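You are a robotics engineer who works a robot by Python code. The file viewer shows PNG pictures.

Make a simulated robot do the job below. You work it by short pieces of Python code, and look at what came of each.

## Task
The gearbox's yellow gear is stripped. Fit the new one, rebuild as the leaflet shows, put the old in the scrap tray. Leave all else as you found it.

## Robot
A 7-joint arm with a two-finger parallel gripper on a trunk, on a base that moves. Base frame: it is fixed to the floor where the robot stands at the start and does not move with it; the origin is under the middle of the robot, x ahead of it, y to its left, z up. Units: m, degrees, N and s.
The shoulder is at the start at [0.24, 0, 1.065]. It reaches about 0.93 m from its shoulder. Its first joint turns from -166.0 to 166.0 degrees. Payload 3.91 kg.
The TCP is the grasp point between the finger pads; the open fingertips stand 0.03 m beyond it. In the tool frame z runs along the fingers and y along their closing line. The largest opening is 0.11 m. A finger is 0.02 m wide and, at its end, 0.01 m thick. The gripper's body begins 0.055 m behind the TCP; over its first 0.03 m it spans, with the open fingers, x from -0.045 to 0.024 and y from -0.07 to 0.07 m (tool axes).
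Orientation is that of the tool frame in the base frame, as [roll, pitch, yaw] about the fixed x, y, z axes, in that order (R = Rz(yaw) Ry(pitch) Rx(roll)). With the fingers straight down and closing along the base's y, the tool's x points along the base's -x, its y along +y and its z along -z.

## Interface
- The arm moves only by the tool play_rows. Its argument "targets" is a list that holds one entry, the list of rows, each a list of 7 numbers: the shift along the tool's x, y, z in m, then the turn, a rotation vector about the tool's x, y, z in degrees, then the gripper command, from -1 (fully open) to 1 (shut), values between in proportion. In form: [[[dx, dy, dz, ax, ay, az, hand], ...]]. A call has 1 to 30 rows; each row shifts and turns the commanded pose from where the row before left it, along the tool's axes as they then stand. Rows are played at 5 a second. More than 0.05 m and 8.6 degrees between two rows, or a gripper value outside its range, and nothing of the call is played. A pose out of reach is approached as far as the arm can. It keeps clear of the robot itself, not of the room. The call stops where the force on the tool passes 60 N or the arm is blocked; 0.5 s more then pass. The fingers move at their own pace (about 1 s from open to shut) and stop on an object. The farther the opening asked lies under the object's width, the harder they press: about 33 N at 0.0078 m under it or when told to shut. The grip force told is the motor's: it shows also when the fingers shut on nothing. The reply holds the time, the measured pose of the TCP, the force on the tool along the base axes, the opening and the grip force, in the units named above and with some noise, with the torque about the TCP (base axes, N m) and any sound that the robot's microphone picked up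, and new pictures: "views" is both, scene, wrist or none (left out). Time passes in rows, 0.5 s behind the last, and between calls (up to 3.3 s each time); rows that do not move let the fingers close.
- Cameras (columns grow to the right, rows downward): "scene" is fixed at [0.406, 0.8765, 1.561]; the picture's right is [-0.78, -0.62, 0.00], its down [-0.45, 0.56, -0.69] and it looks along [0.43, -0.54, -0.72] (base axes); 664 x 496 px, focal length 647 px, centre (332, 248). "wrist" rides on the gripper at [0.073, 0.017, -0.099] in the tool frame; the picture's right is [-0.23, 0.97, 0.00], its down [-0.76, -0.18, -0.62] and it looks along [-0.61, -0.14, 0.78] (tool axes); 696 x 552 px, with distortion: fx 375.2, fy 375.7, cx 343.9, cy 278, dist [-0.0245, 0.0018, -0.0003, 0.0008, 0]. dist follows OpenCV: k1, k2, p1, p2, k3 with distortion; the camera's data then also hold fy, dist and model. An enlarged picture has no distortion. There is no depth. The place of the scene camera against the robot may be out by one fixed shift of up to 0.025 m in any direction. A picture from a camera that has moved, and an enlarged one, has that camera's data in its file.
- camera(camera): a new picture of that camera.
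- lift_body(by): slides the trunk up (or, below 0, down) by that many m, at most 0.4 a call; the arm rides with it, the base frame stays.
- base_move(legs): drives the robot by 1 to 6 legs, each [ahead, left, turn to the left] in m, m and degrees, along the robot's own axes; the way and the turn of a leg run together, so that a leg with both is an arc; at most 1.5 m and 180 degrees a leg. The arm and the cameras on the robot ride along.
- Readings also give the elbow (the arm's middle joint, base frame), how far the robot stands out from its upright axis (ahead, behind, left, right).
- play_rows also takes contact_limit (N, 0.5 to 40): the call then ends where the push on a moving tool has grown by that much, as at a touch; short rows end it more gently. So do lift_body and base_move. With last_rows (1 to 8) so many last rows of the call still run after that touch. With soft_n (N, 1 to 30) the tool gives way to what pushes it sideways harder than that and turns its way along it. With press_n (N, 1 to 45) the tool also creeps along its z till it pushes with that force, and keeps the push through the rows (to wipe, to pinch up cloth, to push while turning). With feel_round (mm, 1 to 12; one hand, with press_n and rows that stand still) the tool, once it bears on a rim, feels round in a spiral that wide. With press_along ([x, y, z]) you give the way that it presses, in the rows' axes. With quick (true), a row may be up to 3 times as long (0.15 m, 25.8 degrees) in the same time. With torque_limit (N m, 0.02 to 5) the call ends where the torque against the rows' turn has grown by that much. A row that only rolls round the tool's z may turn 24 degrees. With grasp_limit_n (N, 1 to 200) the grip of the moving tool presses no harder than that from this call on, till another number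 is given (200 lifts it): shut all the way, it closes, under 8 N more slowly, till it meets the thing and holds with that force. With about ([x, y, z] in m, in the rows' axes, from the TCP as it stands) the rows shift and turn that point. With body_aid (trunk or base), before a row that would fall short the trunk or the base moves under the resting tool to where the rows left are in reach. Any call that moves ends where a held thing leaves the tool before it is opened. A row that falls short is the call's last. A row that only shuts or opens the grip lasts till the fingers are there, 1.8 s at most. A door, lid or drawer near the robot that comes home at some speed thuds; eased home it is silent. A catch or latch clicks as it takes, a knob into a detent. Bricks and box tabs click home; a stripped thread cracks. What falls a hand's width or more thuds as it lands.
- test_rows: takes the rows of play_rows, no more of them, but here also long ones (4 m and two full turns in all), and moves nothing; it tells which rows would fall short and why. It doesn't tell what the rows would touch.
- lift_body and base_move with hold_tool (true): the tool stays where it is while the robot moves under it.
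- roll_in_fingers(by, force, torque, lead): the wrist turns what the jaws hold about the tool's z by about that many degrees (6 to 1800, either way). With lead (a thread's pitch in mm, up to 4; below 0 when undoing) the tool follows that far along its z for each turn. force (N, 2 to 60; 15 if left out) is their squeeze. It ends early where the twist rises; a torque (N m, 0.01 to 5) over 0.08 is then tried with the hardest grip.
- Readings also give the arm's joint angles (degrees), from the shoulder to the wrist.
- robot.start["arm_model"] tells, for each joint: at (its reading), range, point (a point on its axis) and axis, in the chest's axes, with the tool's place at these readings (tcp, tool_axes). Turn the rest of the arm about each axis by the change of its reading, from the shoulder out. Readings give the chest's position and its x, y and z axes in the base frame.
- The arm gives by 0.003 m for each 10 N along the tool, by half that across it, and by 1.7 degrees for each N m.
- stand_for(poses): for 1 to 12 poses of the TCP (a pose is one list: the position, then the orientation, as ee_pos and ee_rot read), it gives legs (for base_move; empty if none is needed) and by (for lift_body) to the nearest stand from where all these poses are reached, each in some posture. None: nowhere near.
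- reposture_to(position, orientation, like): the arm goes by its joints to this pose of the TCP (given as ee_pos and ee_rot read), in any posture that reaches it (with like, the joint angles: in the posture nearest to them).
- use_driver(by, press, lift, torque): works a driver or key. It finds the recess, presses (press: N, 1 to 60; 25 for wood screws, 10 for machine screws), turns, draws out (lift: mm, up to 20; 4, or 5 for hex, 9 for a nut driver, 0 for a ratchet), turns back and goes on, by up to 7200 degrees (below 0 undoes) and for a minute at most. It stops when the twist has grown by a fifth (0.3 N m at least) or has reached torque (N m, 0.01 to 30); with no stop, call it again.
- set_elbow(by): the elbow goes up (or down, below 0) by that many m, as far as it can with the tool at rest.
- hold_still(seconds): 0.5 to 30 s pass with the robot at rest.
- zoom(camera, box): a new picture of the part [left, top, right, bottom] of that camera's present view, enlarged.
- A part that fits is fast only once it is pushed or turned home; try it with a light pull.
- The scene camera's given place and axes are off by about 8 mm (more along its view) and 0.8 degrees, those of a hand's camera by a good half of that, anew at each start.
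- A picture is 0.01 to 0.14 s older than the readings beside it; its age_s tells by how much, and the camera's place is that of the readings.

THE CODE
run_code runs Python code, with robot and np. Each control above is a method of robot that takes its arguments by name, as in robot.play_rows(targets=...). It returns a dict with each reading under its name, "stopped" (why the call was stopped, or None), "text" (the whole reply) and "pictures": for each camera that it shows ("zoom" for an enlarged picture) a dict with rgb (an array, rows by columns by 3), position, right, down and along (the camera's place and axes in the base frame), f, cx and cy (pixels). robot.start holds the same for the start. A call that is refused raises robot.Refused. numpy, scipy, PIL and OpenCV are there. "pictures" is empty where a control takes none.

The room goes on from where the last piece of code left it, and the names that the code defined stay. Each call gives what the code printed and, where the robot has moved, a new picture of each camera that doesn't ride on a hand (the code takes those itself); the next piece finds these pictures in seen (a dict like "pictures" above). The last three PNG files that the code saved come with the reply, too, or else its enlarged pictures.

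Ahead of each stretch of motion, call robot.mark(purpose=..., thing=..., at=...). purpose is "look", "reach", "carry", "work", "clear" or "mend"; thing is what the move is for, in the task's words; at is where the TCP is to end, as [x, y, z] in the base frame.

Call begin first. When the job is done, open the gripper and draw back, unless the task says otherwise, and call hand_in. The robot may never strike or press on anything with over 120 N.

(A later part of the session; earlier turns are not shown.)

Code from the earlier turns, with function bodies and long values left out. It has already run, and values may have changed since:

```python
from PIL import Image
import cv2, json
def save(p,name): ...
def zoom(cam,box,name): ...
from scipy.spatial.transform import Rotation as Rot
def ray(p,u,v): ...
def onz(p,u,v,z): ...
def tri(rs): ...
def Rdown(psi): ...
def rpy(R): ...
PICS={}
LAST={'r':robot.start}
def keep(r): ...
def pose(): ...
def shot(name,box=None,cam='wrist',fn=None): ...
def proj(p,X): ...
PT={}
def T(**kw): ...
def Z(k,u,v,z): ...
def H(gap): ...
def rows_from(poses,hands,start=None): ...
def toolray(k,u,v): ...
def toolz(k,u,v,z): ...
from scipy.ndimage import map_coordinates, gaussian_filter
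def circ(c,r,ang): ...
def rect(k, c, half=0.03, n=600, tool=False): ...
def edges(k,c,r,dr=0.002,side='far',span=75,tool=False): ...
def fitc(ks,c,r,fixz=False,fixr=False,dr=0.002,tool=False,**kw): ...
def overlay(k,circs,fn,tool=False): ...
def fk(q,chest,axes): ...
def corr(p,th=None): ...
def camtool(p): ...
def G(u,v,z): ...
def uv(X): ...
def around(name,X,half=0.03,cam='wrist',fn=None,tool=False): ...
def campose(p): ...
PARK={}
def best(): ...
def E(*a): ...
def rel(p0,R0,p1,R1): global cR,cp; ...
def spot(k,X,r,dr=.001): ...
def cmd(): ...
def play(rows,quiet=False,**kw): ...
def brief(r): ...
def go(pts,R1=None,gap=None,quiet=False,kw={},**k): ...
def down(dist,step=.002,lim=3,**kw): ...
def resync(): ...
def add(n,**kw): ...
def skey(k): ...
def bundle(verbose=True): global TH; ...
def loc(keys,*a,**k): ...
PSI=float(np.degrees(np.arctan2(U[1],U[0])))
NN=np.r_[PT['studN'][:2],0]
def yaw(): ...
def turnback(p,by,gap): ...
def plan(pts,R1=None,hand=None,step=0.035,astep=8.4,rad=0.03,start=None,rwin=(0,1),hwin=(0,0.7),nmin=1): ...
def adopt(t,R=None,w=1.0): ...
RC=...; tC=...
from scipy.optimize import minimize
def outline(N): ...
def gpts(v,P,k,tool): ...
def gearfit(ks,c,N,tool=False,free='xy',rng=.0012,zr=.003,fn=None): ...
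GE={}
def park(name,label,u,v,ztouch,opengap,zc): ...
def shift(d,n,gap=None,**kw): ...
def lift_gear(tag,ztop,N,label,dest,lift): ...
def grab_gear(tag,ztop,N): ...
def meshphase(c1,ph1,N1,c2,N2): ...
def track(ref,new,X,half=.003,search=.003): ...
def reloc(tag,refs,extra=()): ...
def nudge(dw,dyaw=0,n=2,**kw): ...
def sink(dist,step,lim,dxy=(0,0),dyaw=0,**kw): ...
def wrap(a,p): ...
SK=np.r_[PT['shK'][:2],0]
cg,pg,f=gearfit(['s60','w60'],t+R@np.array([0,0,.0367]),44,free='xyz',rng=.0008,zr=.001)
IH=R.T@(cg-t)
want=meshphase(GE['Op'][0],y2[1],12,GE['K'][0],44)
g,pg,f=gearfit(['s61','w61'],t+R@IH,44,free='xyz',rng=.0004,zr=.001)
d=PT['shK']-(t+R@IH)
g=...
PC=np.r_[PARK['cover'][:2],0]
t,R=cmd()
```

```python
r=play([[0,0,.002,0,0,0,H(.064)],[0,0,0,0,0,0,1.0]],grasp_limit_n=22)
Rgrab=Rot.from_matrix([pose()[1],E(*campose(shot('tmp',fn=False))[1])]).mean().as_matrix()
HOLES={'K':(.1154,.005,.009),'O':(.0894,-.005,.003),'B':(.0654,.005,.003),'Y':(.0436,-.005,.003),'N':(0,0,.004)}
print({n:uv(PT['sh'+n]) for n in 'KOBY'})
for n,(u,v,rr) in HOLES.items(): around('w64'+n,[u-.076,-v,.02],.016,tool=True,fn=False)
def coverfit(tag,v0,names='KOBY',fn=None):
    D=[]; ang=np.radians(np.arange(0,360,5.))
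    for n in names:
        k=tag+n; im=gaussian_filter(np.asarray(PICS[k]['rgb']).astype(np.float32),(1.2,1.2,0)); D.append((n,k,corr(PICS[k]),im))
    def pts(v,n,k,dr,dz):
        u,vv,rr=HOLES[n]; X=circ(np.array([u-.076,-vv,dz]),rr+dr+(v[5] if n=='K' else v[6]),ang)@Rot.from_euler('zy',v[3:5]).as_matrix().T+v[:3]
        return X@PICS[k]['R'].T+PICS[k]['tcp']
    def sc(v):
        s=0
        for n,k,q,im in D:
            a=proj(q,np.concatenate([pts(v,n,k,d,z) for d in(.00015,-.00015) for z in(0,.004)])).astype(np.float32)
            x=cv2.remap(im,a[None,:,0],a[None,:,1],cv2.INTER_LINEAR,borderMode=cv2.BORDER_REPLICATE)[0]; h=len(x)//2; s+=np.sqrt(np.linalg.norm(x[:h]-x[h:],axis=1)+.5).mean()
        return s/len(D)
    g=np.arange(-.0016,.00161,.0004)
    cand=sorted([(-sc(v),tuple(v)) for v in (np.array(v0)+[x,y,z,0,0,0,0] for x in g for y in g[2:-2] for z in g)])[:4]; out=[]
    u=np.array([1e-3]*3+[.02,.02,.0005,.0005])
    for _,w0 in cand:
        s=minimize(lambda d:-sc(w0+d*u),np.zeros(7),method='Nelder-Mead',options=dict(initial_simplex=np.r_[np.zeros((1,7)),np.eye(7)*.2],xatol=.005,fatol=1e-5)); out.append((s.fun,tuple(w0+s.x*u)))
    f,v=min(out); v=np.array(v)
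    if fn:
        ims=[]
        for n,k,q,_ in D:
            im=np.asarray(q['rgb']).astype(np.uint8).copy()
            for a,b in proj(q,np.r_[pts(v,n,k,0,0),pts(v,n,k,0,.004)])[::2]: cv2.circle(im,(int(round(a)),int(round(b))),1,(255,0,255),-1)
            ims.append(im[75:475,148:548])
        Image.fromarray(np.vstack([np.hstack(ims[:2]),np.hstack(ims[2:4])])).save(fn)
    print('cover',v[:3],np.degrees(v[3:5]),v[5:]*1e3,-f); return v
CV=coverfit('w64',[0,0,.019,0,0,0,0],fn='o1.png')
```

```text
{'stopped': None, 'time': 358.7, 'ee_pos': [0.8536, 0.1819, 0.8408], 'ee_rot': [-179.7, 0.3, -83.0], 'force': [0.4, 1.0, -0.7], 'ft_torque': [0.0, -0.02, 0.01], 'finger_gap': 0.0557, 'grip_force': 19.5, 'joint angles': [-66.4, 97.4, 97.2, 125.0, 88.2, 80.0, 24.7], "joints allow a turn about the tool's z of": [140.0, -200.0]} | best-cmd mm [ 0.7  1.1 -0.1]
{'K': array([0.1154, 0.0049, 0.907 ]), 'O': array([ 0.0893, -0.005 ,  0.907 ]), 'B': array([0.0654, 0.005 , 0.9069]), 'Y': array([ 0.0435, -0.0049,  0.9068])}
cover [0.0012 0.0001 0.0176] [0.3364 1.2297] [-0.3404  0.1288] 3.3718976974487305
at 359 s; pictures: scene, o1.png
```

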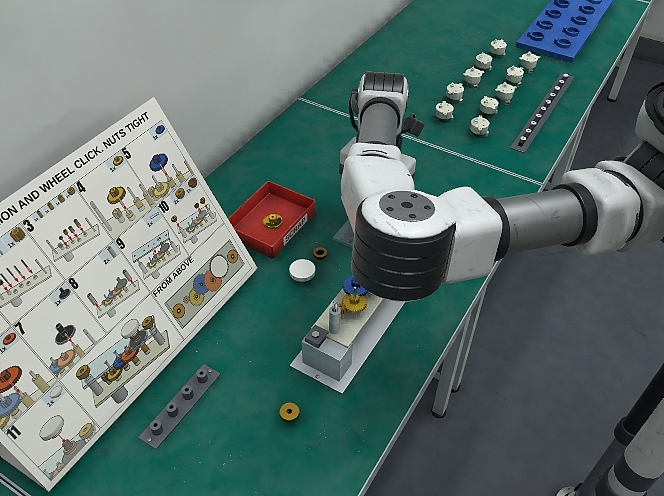

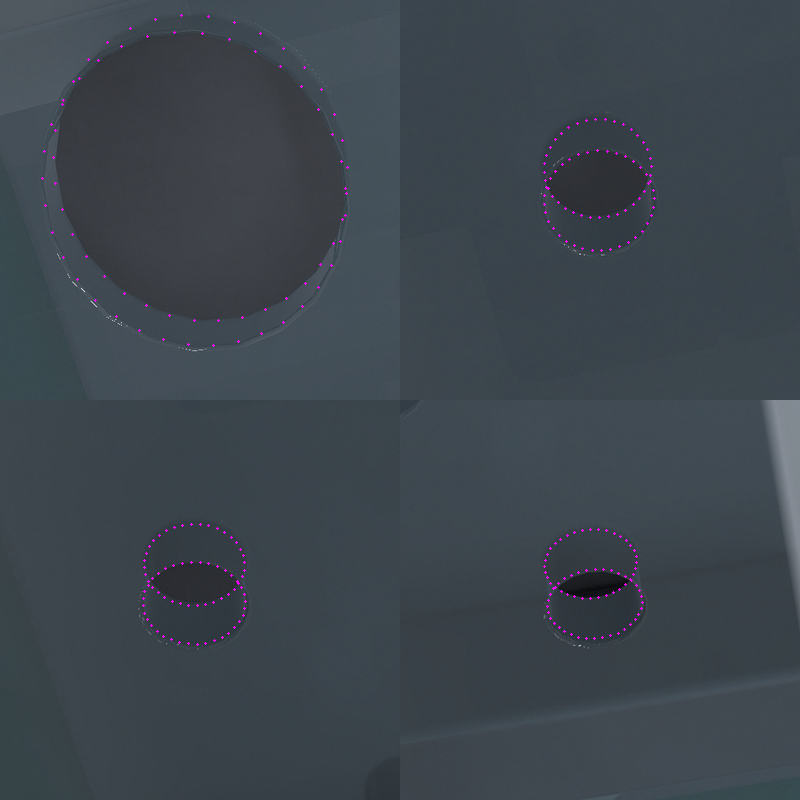

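```python
def coverfit2(tag,v0,names='KOBY'):
    D=[]; ang=np.radians(np.arange(0,360,5.))
    for n in names:
        k=tag+n; im=gaussian_filter(np.asarray(PICS[k]['rgb']).astype(np.float32),(1.0,1.0,0)); D.append((n,k,corr(PICS[k]),im))
    def pts(v,n,k,dr,dz):
        u,vv,rr=HOLES[n]; X=circ(np.array([u-.076,-vv,dz]),rr+dr+(-.0003 if n=='K' else .00013),ang)@Rot.from_euler('zy',v[3:5]).as_matrix().T+v[:3]
        return X@PICS[k]['R'].T+PICS[k]['tcp']
    def sc(v):
        s=0
        for n,k,q,im in D:
            a=proj(q,np.concatenate([pts(v,n,k,d,z) for d in(.00015,-.00015) for z in(0,.004)])).astype(np.float32)
            x=cv2.remap(im,a[None,:,0],a[None,:,1],cv2.INTER_LINEAR,borderMode=cv2.BORDER_REPLICATE)[0]; h=len(x)//2; s+=np.sqrt(np.linalg.norm(x[:h]-x[h:],axis=1)+.5).mean()
        return s/len(D)
    g=np.arange(-.0016,.00161,.0004)
    cand=sorted([(-sc(v),tuple(v)) for v in (np.array(v0)+[x,y,z,0,0] for x in g for y in g[2:-2] for z in g)])[:4]; out=[]
    u=np.array([1e-3]*3+[.02])
    for _,w0 in cand:
        s=minimize(lambda d:-sc(w0+np.r_[d*u,0]),np.zeros(4),method='Nelder-Mead',options=dict(initial_simplex=np.r_[np.zeros((1,4)),np.eye(4)*.2],xatol=.005,fatol=1e-5)); out.append((s.fun,tuple(w0+np.r_[s.x*u,0])))
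    f,v=min(out); v=np.array(v); print('cover',v[:3],np.degrees(v[3:5]),-f); return v
e1=Rot.from_matrix(Rgrab.T@Rdown(PSI)).as_euler('zyx'); e0=Rot.from_matrix(RC.T@Rdown(PSI)).as_euler('zyx'); print(np.degrees(e1),np.degrees(e0),RC.T@(G(.076,0,.908)-tC))
for n,k in zip('KOBY',(0,1,2,2)): PICS['wcov'+n]=PICS['wcov%d'%k]
CV0=coverfit2('wcov',[0,0,.018,0,e0[1]]); CV=coverfit2('w64',[0,0,.0185,0,e1[1]])
adopt(best()[0],Rgrab,.6)
robot.mark(purpose='carry',thing='clear cover',at=list(G(.076,0,.927)))
t,R=cmd(); Rc=Rdown(PSI)@Rot.from_euler('zy',[CV[3]*.7,CV[4]]).as_matrix().T
go([np.r_[t[:2],0.978],G(.076-CV[0],0,.978),G(.076-CV[0],0,.953)],R1=Rc,rad=0.025,rwin=(.2,.8))
shot('w65f',fn=False); around('w65',G(.085,0,.925),.045); around('s65',G(.076,0,.92),.075,'scene'); around('s65n',G(0,0,.925),.03,'scene')
for n,(u,v,rr) in HOLES.items(): around('w65'+n,[u-.076,-v,.02],.016,tool=True,fn=False)
```

```text
[ 0.0041  0.2709 -0.2448] [-0.1057 -0.1832  0.3921] [-0.0006 -0.      0.0178]
cover [-0.0005  0.      0.0183] [-0.0498 -0.1832] 4.589297294616699
cover [0.0009 0.     0.0181] [0.203  0.2709] 3.3174703121185303
{'stopped': None, 'time': 362.1, 'ee_pos': [0.7449, 0.361, 0.9523], 'ee_rot': [179.6, 0.3, -82.5], 'force': [-0.2, -0.3, 0.2], 'ft_torque': [-0.01, -0.02, -0.01], 'finger_gap': 0.0557, 'grip_force': 20.0, 'joint angles': [-102.6, 98.1, 77.8, 130.2, 75.9, 94.4, 53.2], "joints allow a turn about the tool's z of": [120.0, -120.0]} | best-cmd mm [ 0.6 -0.5 -0.6]
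at 362 s; pictures: scene, w65.png, s65.png, s65n.png
```

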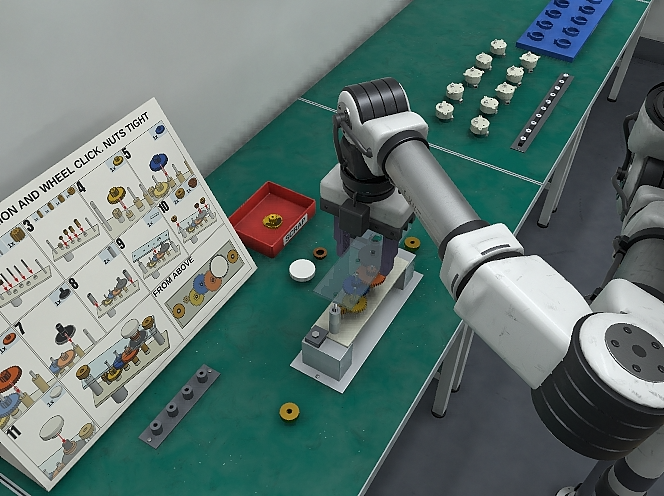

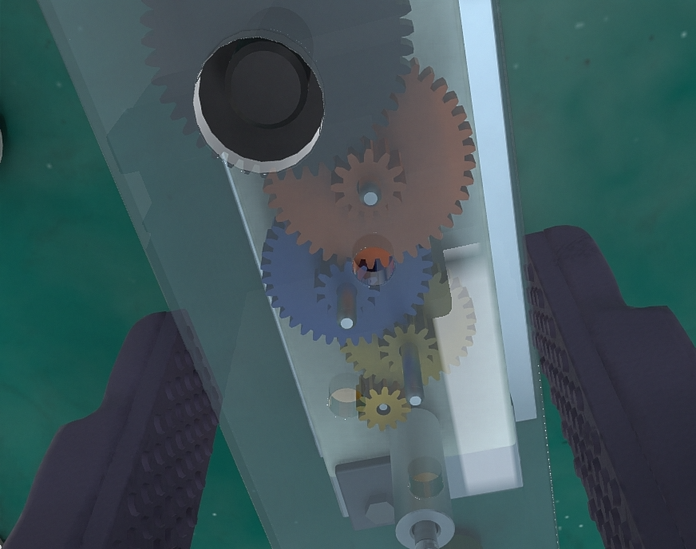

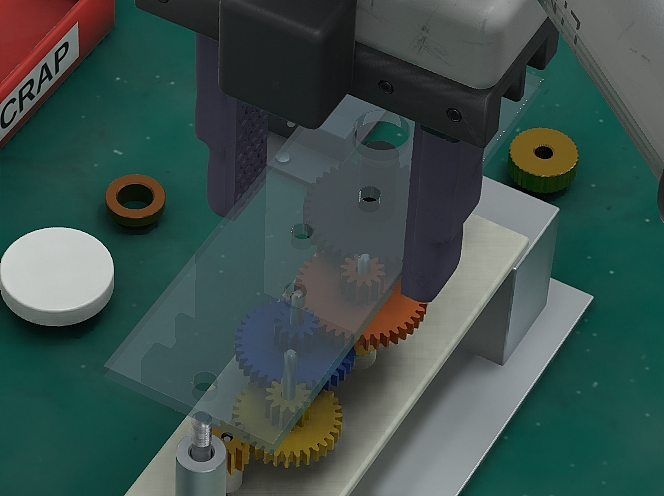

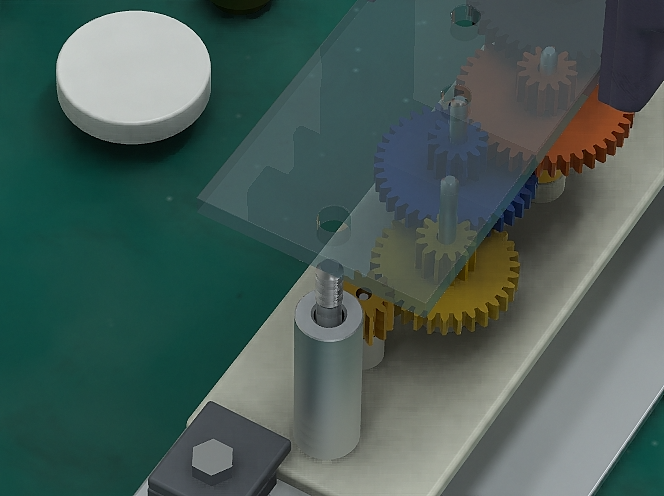

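```python
t,R=loc(['w65f','w65','s65','s65n']+['w65'+n for n in HOLES],[('w65','shO',(370.5,198.5)),('w65','shB',(346.5,323)),('w65','shY',(415,400.5)),('w65','mot',(384,409)),('w65','hub',(265,88))],[('s65',-1,1,(402,295))],.0557)
CV=coverfit2('w65',CV)
def covererr(t,R):
    Rc=R@Rot.from_euler('zy',CV[3:5]).as_matrix(); c=t+R@CV[:3]
    a,b=uv(c+Rc@[-.076,0,.004]),uv(c+Rc@[.076,0,.004]); print('near hole',a,'far hole',b)
    return G(.076,0,0)[:2]-c[:2],-np.degrees((b[1]-a[1])/.152),(a[2]+b[2])/2
d,dyaw,zb=covererr(t,R); print(d*1e3,dyaw,zb); print(uv(Z('s65n',334,218,zb+.004)))
```

```text
loc [0.7449 0.3618 0.9523] [179.6063   0.2966 -82.5704] shift [-0.4742  0.2483 -0.1101] res [-0.3 -0.6 -0.3 -0.1 -0.  -0.2 -1.1 -0.1  1.5  1.1 -0.9  0.4]
cover [ 0.0007 -0.      0.0188] [0.0621 0.2709] 4.876163482666016
near hole [-0.0001 -0.0006  0.9296] far hole [0.1519 0.0005 0.9295]
[ 0.0308 -0.0481] -0.4295641988631465 0.9295384843661828
[0.0014 0.0001 0.9335]
at 362 s; pictures: none, as the robot has not moved
```

```python
r=sink(zb-.904+.003,.002,4,d,-.45)
shot('w66f',fn=False); around('w66',G(.085,0,.908),.035); around('s66',G(.076,0,.91),.06,'scene'); around('s66n',G(0,0,.915),.03,'scene')
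for n,(u,v,rr) in HOLES.items(): around('w66'+n,[u-.076,-v,.02],.016,tool=True,fn=False)
t,R=reloc('w66',[('w24','hub'),('w24b','shB'),('w24b','mot'),('w24b','shY')],['w66f','w66','s66','s66n']+['w66'+n for n in HOLES])
CV=coverfit2('w66',CV); print(covererr(t,R)); print(proj(corr(PICS['s66n']),np.array([PT['covNL'],PT['covNR']])))
```

```text
{'stopped': "stopped in row 15: the force on the tool changed by as much as was asked; the commanded pose now lies on the row's line, as far along as the tool got", 'time': 365.9, 'ee_pos': [0.7444, 0.3619, 0.9268], 'ee_rot': [179.6, 0.3, -83.0], 'force': [1.1, 0.9, 0.4], 'ft_torque': [0.01, -0.06, 0.01], 'finger_gap': 0.0557, 'grip_force': 19.4, 'joint angles': [-102.6, 96.4, 81.5, 131.1, 79.6, 92.6, 53.5], "joints allow a turn about the tool's z of": [120.0, -160.0]} | best-cmd mm [-0.2 -0.2  0. ]
hub 0.8; shB 0.65; mot 0.84; shY 0.67; loc [0.7452 0.3623 0.9255] [179.6409   0.3153 -83.0184] shift [ 0.5684  0.4274 -0.5129] res [ 0.9  0.3 -0.3 -0.1 -0.5 -0.1 -0.3 -0. ]
cover [0.0008 0.0001 0.0182] [0.0051 0.2709] 4.625597953796387
near hole [-0.0004  0.0002  0.9033] far hole [0.1516 0.0003 0.9032]
(array([-0.0002, -0.0004]), np.float64(-0.0383365704608506), np.float64(0.903225051299144))
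[[197.0153 248.4978]
 [420.7426 355.5902]]
at 366 s; pictures: scene, w66.png, s66.png, s66n.png
```

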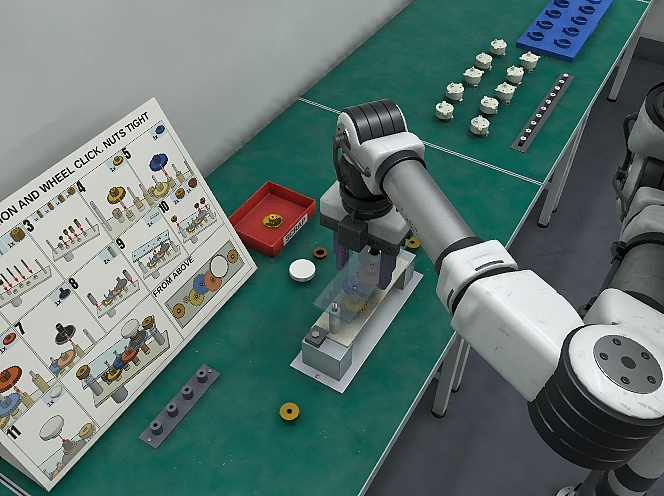

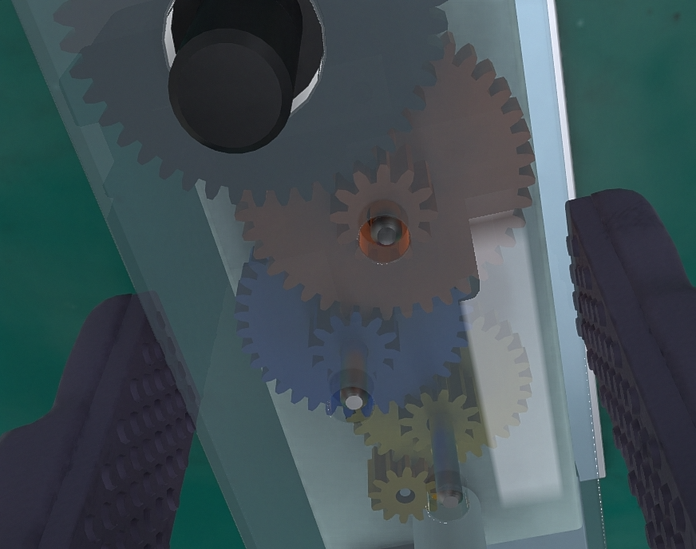

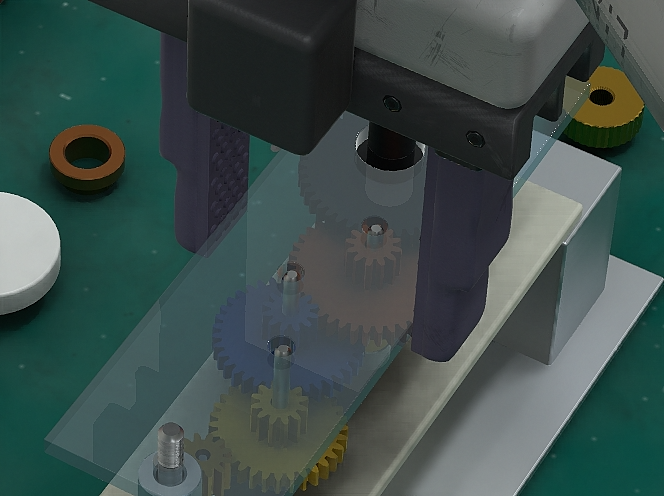

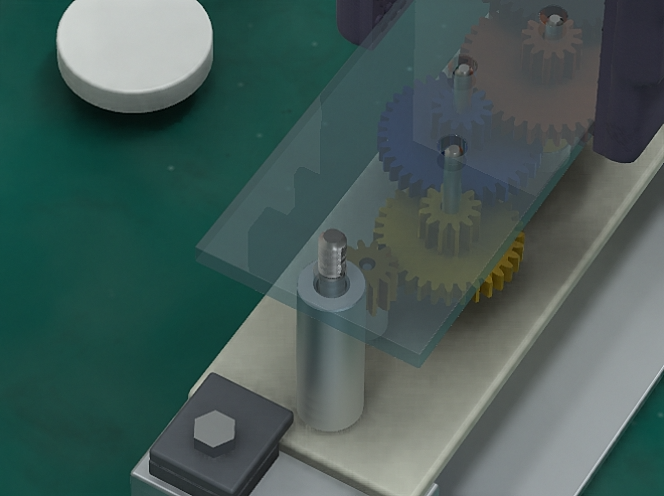

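```python
adopt(t,R,.5)
around('spn',G(-.115,0,.816),.03,'scene',fn=False); c,rr,e=fitc(['spn'],G(-.115,0,.8165),.0122,fixz=True,dr=.003); print(c,rr,e,PARK['nutN']); PN=np.r_[c[:2],0]
around('spf',G(.245,0,.816),.03,'scene',fn=False); c,rr,e=fitc(['spf'],G(.245,0,.815),.0122,fixz=True,dr=.003); print(c,rr,e,PARK['nutF'])
robot.mark(purpose='clear',thing='clear cover',at=list(G(.076,0,.97)))
play([[0,0,0,0,0,0,H(.068)]],quiet=True)
robot.mark(purpose='reach',thing='near nut',at=list(PN+[0,0,.833]))
t,R=cmd(); YN=20.0
go([np.r_[t[:2],0.978],PN+[0,0,.978],PN+[0,0,.850]],R1=Rdown(YN),gap=.038,rad=0.025,hwin=(.2,.6),rwin=(.2,.85))
around('w67',[0,0,.035],.03,tool=True); around('s67',G(.076,0,.91),.06,'scene'); zt=best()[0][2]
c,rr,e=fitc(['w67'],[0,0,zt-.8163],.0122,tool=True,fixz=True,dr=.004); print(c,rr,e)
```

```text
[0.7214 0.5483 0.8165] 0.01222 0.077 [0.7218 0.5508 0.833 ]
[0.7686 0.1913 0.815 ] 0.01053 0.286 [0.7653 0.1934 0.8303]
{'stopped': None, 'time': 370.9, 'ee_pos': [0.7224, 0.5492, 0.8496], 'ee_rot': [179.6, -0.1, 19.8], 'force': [0.3, -0.1, 0.4], 'ft_torque': [-0.02, 0.02, -0.02], 'finger_gap': 0.0376, 'grip_force': 0.1, 'joint angles': [-110.9, 95.9, 96.0, 108.7, 86.0, 82.3, -17.3], "joints allow a turn about the tool's z of": [190.0, -150.0]} | best-cmd mm [ 0.8  0.5 -1.6]
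[-0.0004 -0.0005  0.0321] 0.01214 0.087
at 371 s; pictures: scene, w67.png, s67.png
```

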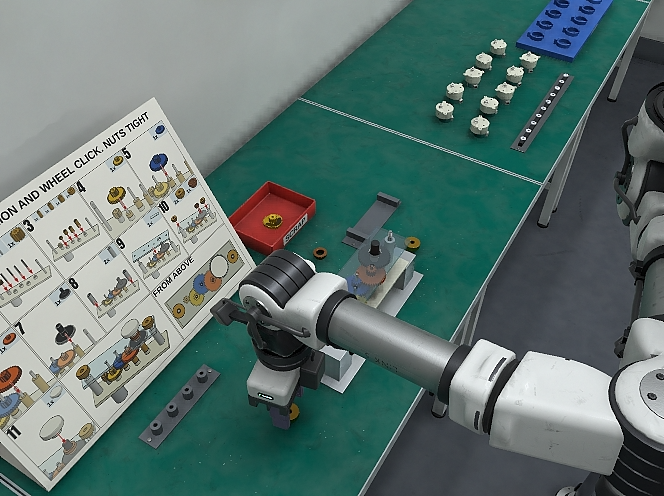

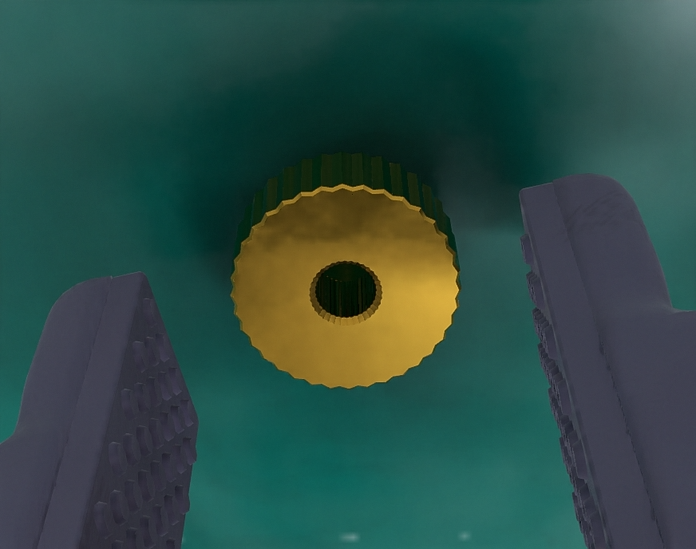

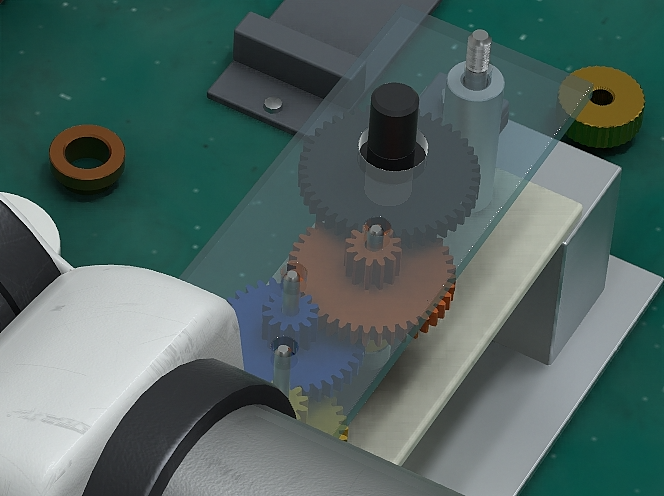

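```python
def bestR(): return Rot.from_matrix([pose()[1],E(*campose(shot('tmp',fn=False))[1])]).mean().as_matrix()
adopt(best()[0],bestR(),.7)
t,R=cmd(); go([t+R@np.array([c[0]*.8,c[1]*.8,c[2]-.017])],R1=Rdown(YN),gap=.032,step=.008,quiet=True)
r=play([[0,0,0,0,0,0,1.0]],grasp_limit_n=20); assert .021<r['finger_gap']<.026
zin=best()[0][2]-.8163
robot.mark(purpose='carry',thing='near nut',at=list(NN+[0,0,.943]))
t,R=cmd()
go([np.r_[t[:2],0.972],NN+[0,0,.972],NN+[0,0,.956]],R1=Rdown(YN),rad=0.025)
around('w68',[0,0,.02],.03,tool=True,fn=False); around('w68b',G(.015,0,.895),.05); around('s68',G(0,0,.925),.03,'scene')
print(zin,fitc(['w68'],[0,0,zin],.01228,tool=True,fixz=True,span=70),fitc(['w68'],[0,0,zin],.01228,tool=True,fixr=True,span=70))
print(proj(corr(PICS['w68b']),np.array([PT[n] for n in ('hexN','mot','shY','shB','covNL')])))
```

```text
{'stopped': None, 'time': 372.7, 'ee_pos': [0.72, 0.5487, 0.8354], 'ee_rot': [-179.9, 0.0, 20.1], 'force': [0.2, 1.1, -0.3], 'mean force': [-0.06, 0.06, 0.06], 'ft_torque': [0.0, 0.0, 0.02], 'finger_gap': 0.0236, 'grip_force': 18.3, 'joint angles': [-110.6, 95.1, 97.6, 109.0, 87.8, 81.2, -18.3], "joints allow a turn about the tool's z of": [190.0, -150.0]} | best-cmd mm [-1.  -0.3  0.4]
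{'stopped': 'stopped in row 5: the held thing left the tool; the commanded pose is now the measured one', 'time': 374.3, 'ee_pos': [0.7215, 0.5471, 0.9251], 'ee_rot': [-179.9, 0.2, 20.3], 'force': [-0.1, 0.4, 0.1], 'ft_torque': [-0.01, 0.04, -0.03], 'finger_gap': 0.0, 'grip_force': 6.4, 'joint angles': [-111.4, 100.9, 88.4, 108.1, 79.2, 88.3, -17.1], "joints allow a turn about the tool's z of": [190.0, -140.0]} | best-cmd mm [-0.3 -1.3  0. ]
Traceback (most recent call last):
  File "code89", line 11, in <module>
    print(zin,fitc(['w68'],[0,0,zin],.01228,tool=True,fixz=True,span=70),fitc(['w68'],[0,0,zin],.01228,tool=True,fixr=True,span=70))
                                                                         ~~~~^^^^^^^^^^^^^^^^^^^^^^^^^^^^^^^^^^^^^^^^^^^^^^^^^^^^^^
  File "code18", line 33, in fitc
    s=least_squares(f,np.r_[c,r],loss='soft_l1',f_scale=0.1,x_scale=.001); c,r=s.x[:3],s.x[3]
  File "code18", line 31, in f
    P=O+D*((v[2]-O[:,2])/D[:,2])[:,None]
                 ~^^^^^
IndexError: too many indices for array: array is 1-dimensional, but 2 were indexed
at 374 s; pictures: scene, w68b.png, s68.png
```

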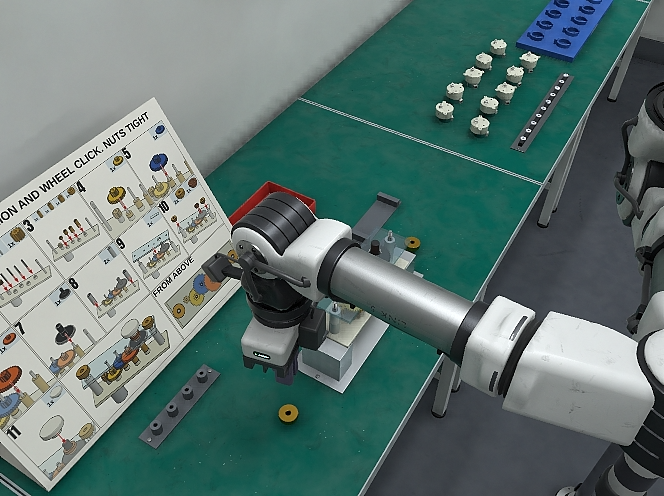

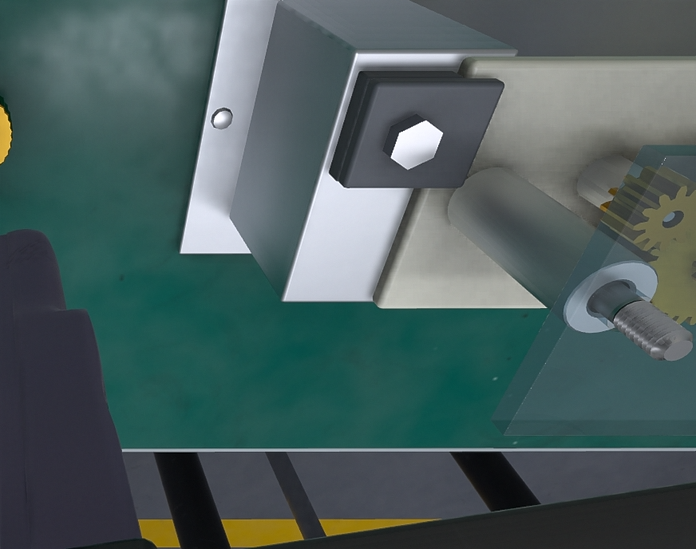

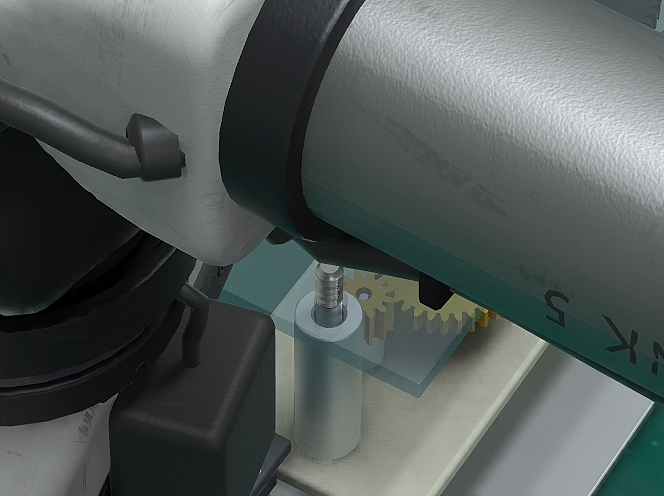

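```python
resync(); print(LAST['r']['text'])
around('w69',PN+[0,0,.812],.02); around('s69',PN+[0,0,.812],.02,'scene'); save(PICS['spn'],'spn.png')
```

```text
time: 374.3
ee_pos: [0.7215, 0.5471, 0.9251]
ee_rot: [-179.9, 0.2, 20.3]
force: [-0.1, 0.4, 0.1]
ft_torque: [-0.01, 0.04, -0.03]
finger_gap: 0.0
grip_force: 6.4
joint angles: [-111.4, 100.9, 88.4, 108.1, 79.2, 88.3, -17.1]
elbow: [0.3644, 0.4924, 1.1347]
joints allow a turn about the tool's z of: [190.0, -140.0]
trunk travel left (down, up): [-0.581, 0.101]
robot x, y, heading: [0.2207, 0.151, -0.3]
stands out: [0.6, 0.34, 0.458, 0.34]
chest position: [0.3586, 0.152, 1.0677]
chest axes: [[1.0, -0.0049, -0.0001], [0.0049, 1.0, 0.0], [0.0001, 0.0, 1.0]]
stopped in row 5: the held thing left the tool; the commanded pose is now the measured one
at 374 s; pictures: w69.png, s69.png, spn.png
```

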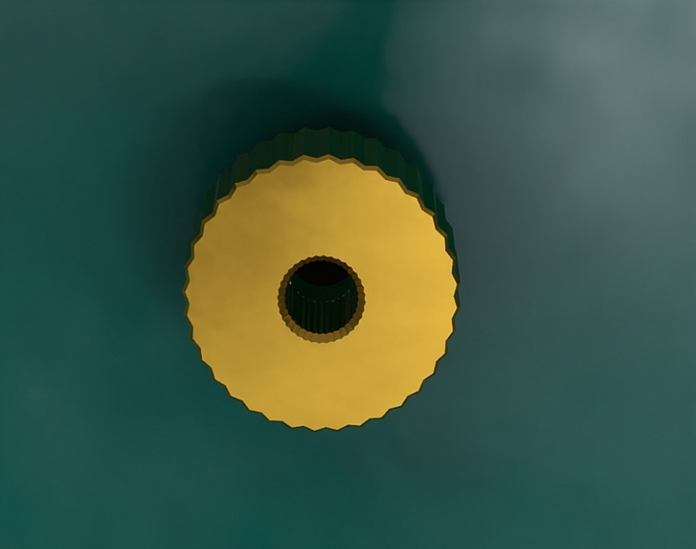

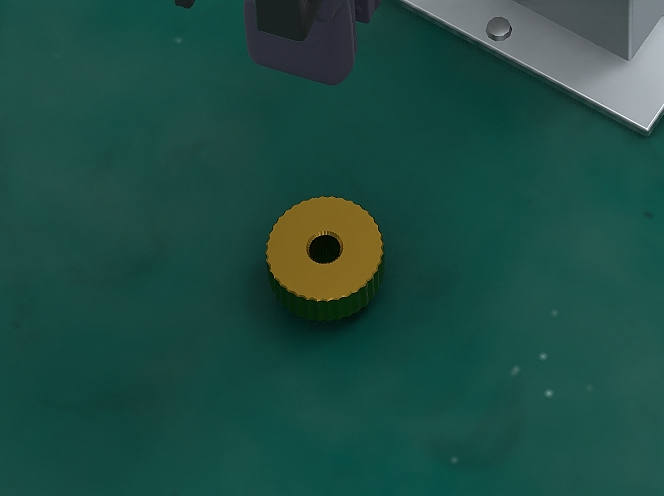

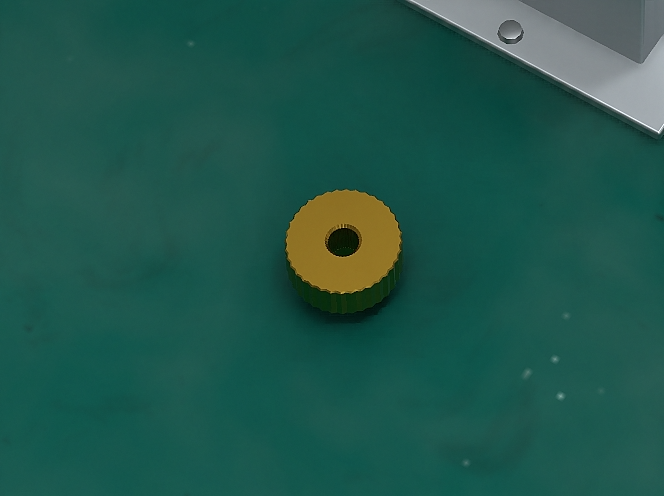

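```python
t,R=loc(['w69','w68b','s69'],[('w68b','hexN',(417,145)),('w68b','studN',(680,350)),('w68b','mot',(673,219)),('w68b','plateNR',(181,253))])
X,e=T(w69=(321.5,299.5),s69=(325,247)); print(X,e)
print(fitc(['w69','s69'],X,.0122,dr=.001)); print(fitc(['w69'],X,.01228,fixr=True,dr=.001,span=90))
X=fitc(['w69','s69'],X,.0122,dr=.001)[0]
overlay('s69',[(X,.0123),(X-[0,0,.009],.0123)],'o1.png')
print('table by specks',T(s69=(543,356),spn=(555,359)))
print(np.array(plan([np.r_[t[:2],0.972],NN+[0,0,.972],NN+[0,0,.956]],R1=Rdown(YN),rad=0.025,start=(np.r_[t[:2],.835],R)))[:6])
```

```text
loc [0.7213 0.5474 0.9244] [-179.9972    0.2041   20.2419] shift [-0.006  -0.1562 -0.3263] res [ 0.5 -0.3 -1.3  0.3  0.8 -1.1  0.2  1.4]
[0.7207 0.5509 0.8167] [0.1 0.1]
(array([0.7208, 0.551 , 0.8167]), 0.0122, 0.094)
(array([0.72  , 0.5508, 0.8146]), 0.01228, 0.089)
table by specks (array([0.4189, 0.8542, 1.5581]), array([0., 0.]))
[[-0.     -0.     -0.0084 -0.0002  0.0186  0.022   1.    ]
 [-0.0001 -0.     -0.017  -0.0002  0.0186  0.022   1.    ]
 [-0.0001 -0.     -0.0238 -0.0002  0.0186  0.022   1.    ]
 [-0.0001 -0.     -0.0286 -0.0002  0.0186  0.022   1.    ]
 [-0.0001 -0.     -0.0315 -0.0002  0.0186  0.022   1.    ]
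 [-0.0032  0.014  -0.0262 -0.0002  0.0186  0.022   1.    ]]
at 374 s; pictures: o1.png
```

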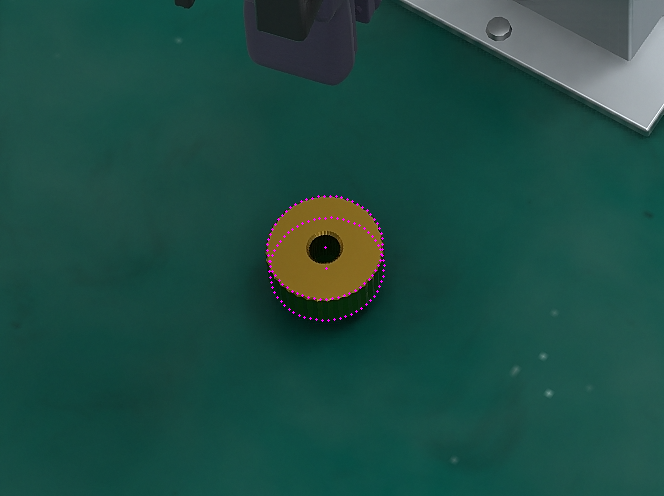

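```python
PN=np.r_[X[:2],0]; adopt(t,None,.7)
robot.mark(purpose='mend',thing='near nut',at=list(PN+[0,0,.832]))
go([PN+[0,0,.8335]],R1=Rdown(YN),gap=.038,hwin=(0,.15),step=.02)
around('w70',[0,0,.02],.025,tool=True); around('s70',PN+[0,0,.812],.02,'scene'); zt=best()[0][2]
c,rr,e=fitc(['w70'],[0,0,zt-.8165],.0122,tool=True,fixz=True,dr=.003); print(c,rr,e)
```

```text
{'stopped': None, 'time': 376.2, 'ee_pos': [0.72, 0.5533, 0.8325], 'ee_rot': [-179.9, 0.1, 20.3], 'force': [-0.5, 0.9, 0.6], 'ft_torque': [0.02, 0.0, -0.02], 'finger_gap': 0.038, 'grip_force': 0.0, 'joint angles': [-110.7, 94.7, 97.5, 108.2, 87.9, 81.5, -17.6], "joints allow a turn about the tool's z of": [190.0, -150.0]} | best-cmd mm [-0.6  1.6 -0.9]
[0.001  0.0011 0.0161] 0.01202 0.096
at 376 s; pictures: scene, w70.png, s70.png
```

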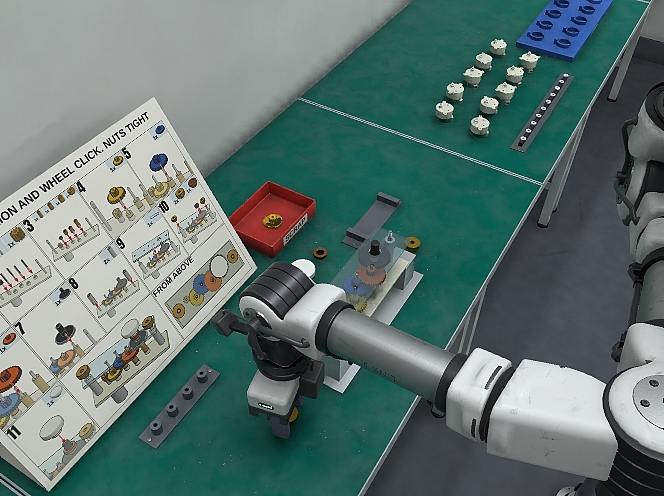

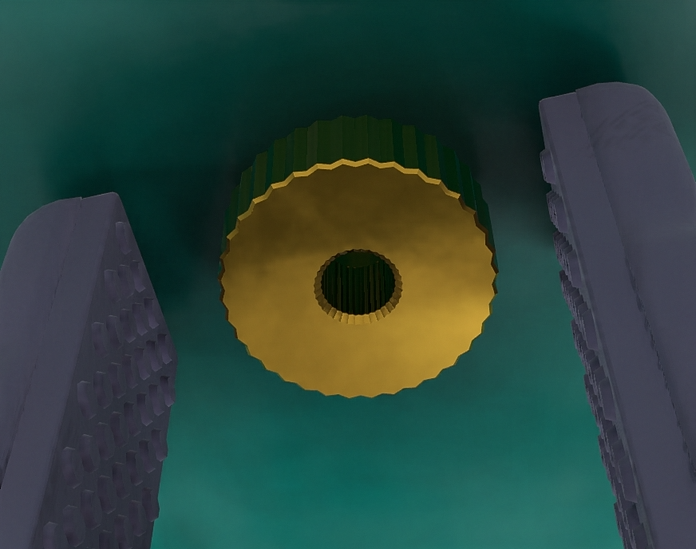

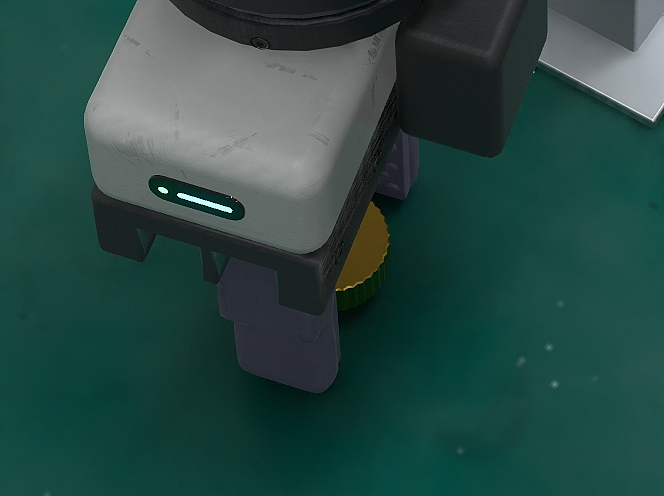

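```python
r=play([[.0007,.0008,0,0,0,0,H(.03)],[0,0,0,0,0,0,1.0]],grasp_limit_n=200)
around('w71',[0,0,.02],.025,tool=True); zin=best()[0][2]-.8165
robot.mark(purpose='carry',thing='near nut',at=list(NN+[0,0,.943]))
t,R=cmd(); go([t+[0,0,.015]],R1=R,step=.005)
around('w72',[0,0,.02],.025,tool=True)
for k in ('w71','w72'): print(zin,fitc([k],[0,0,zin],.01228,tool=True,fixz=True,span=70))
```

```text
{'stopped': None, 'time': 377.0, 'ee_pos': [0.7213, 0.5509, 0.8345], 'ee_rot': [-179.9, 0.0, 20.2], 'force': [-0.5, -0.1, -0.6], 'ft_torque': [0.03, -0.01, -0.01], 'finger_gap': 0.0232, 'grip_force': 33.5, 'joint angles': [-110.5, 94.8, 97.4, 108.4, 87.8, 81.5, -17.9], "joints allow a turn about the tool's z of": [190.0, -150.0]} | best-cmd mm [0.1 0.8 0.5]
{'stopped': None, 'time': 378.2, 'ee_pos': [0.7209, 0.5502, 0.8499], 'ee_rot': [-179.9, 0.0, 20.2], 'force': [-0.3, 0.1, -0.3], 'ft_torque': [-0.01, 0.0, 0.04], 'finger_gap': 0.0232, 'grip_force': 32.8, 'joint angles': [-110.7, 96.0, 96.0, 108.5, 86.3, 82.5, -17.7], "joints allow a turn about the tool's z of": [190.0, -150.0]} | best-cmd mm [-0.3 -0.5  1.1]
0.017497354981325652 (array([-0.0003,  0.0001,  0.0175]), 0.01196, 0.086)
0.017497354981325652 (array([-0.0003,  0.0001,  0.0175]), 0.01195, 0.087)
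at 378 s; pictures: scene, w71.png, w72.png
```

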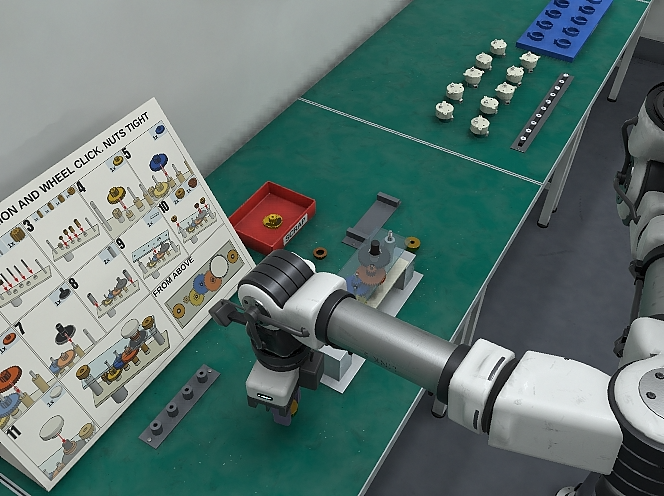

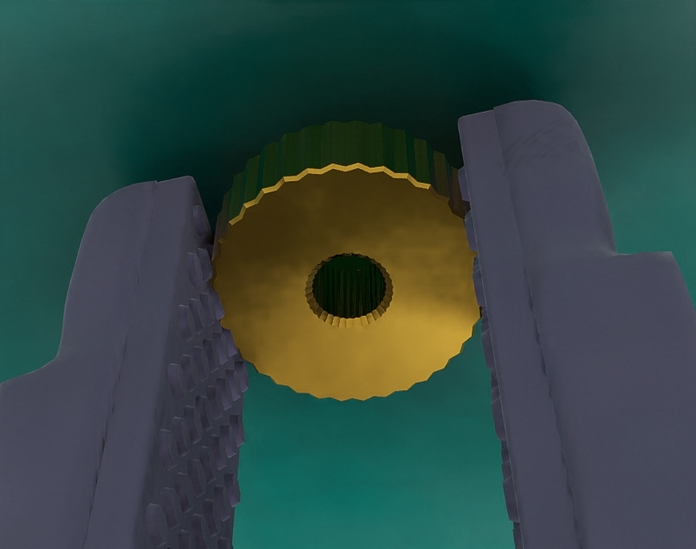

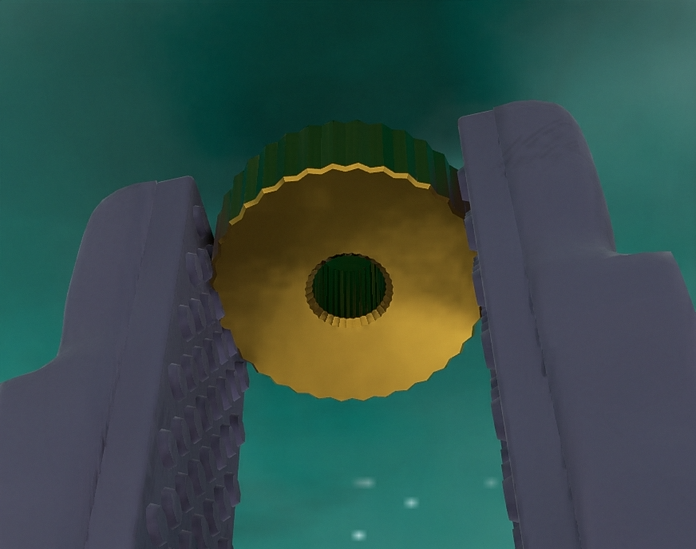

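```python
t,R=cmd()
go([np.r_[t[:2],0.972],NN+[0,0,.972],NN+[0,0,.956]],R1=Rdown(YN),rad=0.025,step=.025)
around('w73',[0,0,.02],.025,tool=True); around('w73b',G(.015,0,.895),.05); around('s73',G(0,0,.925),.03,'scene')
print(proj(corr(PICS['w73b']),np.array([PT[n] for n in ('hexN','mot','shY','shB','covNL')])))
```

```text
{'stopped': None, 'time': 381.4, 'ee_pos': [0.7361, 0.4371, 0.9559], 'ee_rot': [-179.9, 0.0, 20.2], 'force': [0.5, -0.2, -1.2], 'ft_torque': [-0.02, 0.03, -0.01], 'finger_gap': 0.0232, 'grip_force': 33.3, 'joint angles': [-109.4, 105.4, 83.0, 122.3, 73.3, 87.6, -34.0], "joints allow a turn about the tool's z of": [210.0, -50.0]} | best-cmd mm [ 0.2  0.7 -0.2]
[[144.3269 147.5967]
 [390.1517 220.9092]
 [511.9165 330.9709]
 [650.9828 278.3902]
 [201.9223 141.7231]]
at 381 s; pictures: scene, w73.png, w73b.png, s73.png
```

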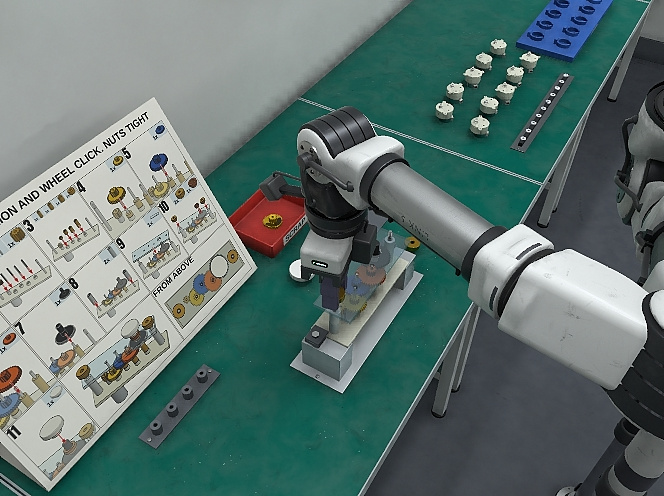

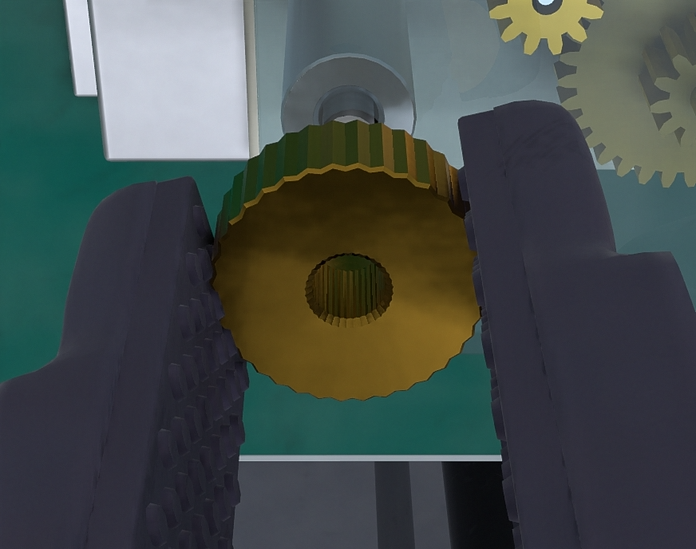

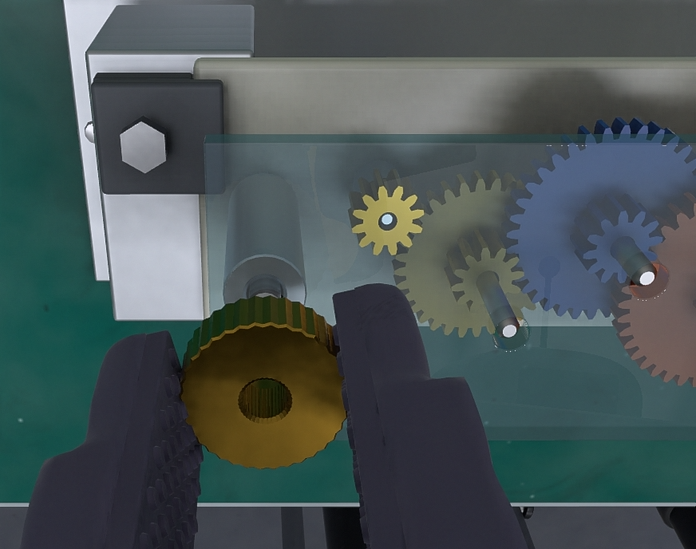

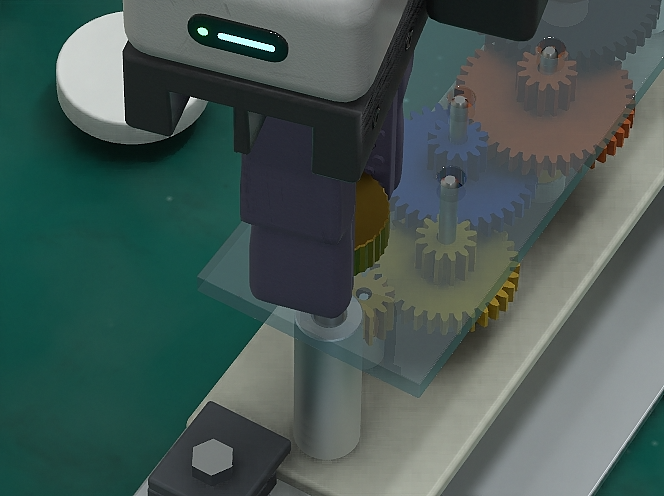

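```python
t,R=loc(['w73','w73b','s73'],[('w73b','hexN',(143.5,147)),('w73b','mot',(388,220.5)),('w73b','shY',(510,330)),('w73b','shB',(647,278))])
IH=toolz('w73',349,290,.0175); g=t+R@IH; d=PT['studN']-g; print(IH,g,d*1e3)
if np.hypot(d[0],d[1])<.0015:
    r=sink(g[2]-.9255+.004,.0017,4,d[:2]*.7)
    around('w74',[0,0,.02],.025,tool=True); around('s74',G(0,0,.92),.03,'scene')
    t,R=reloc('w74',[('w73b','hexN'),('w73b','mot'),('w73b','shB')],['w74','s74']); print(t+R@IH)
```

```text
loc [0.7363 0.4368 0.9564] [-179.9084    0.0078   20.1931] shift [ 0.2808 -0.469   0.6469] res [-0.4  0.3  0.2 -0.  -0.4  0.1  0.7 -0.3]
[-0.      0.0001  0.0175] [0.7363 0.4367 0.9389] [ -0.539   -0.1234 -19.9566]
{'stopped': "stopped in row 9: the force on the tool changed by as much as was asked; the commanded pose now lies on the row's line, as far along as the tool got", 'time': 383.8, 'ee_pos': [0.7359, 0.4355, 0.9446], 'ee_rot': [-179.9, 0.0, 20.2], 'force': [0.6, 0.0, 0.7], 'ft_torque': [0.02, 0.0, -0.01], 'finger_gap': 0.0232, 'grip_force': 32.6, 'joint angles': [-109.2, 104.7, 84.5, 122.9, 74.7, 86.7, -34.4], "joints allow a turn about the tool's z of": [210.0, -60.0]} | best-cmd mm [ 0.8 -0.4  0. ]
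hexN 0.94; mot 0.94; shB 0.93; loc [0.7362 0.4366 0.9438] [-179.8921    0.0028   20.171 ] shift [ 0.0073  0.572  -0.4212] res [ 0.1  0.  -0.1 -0.1 -0.2 -0.1]
[0.7362 0.4366 0.9263]
at 384 s; pictures: scene, w74.png, s74.png
```

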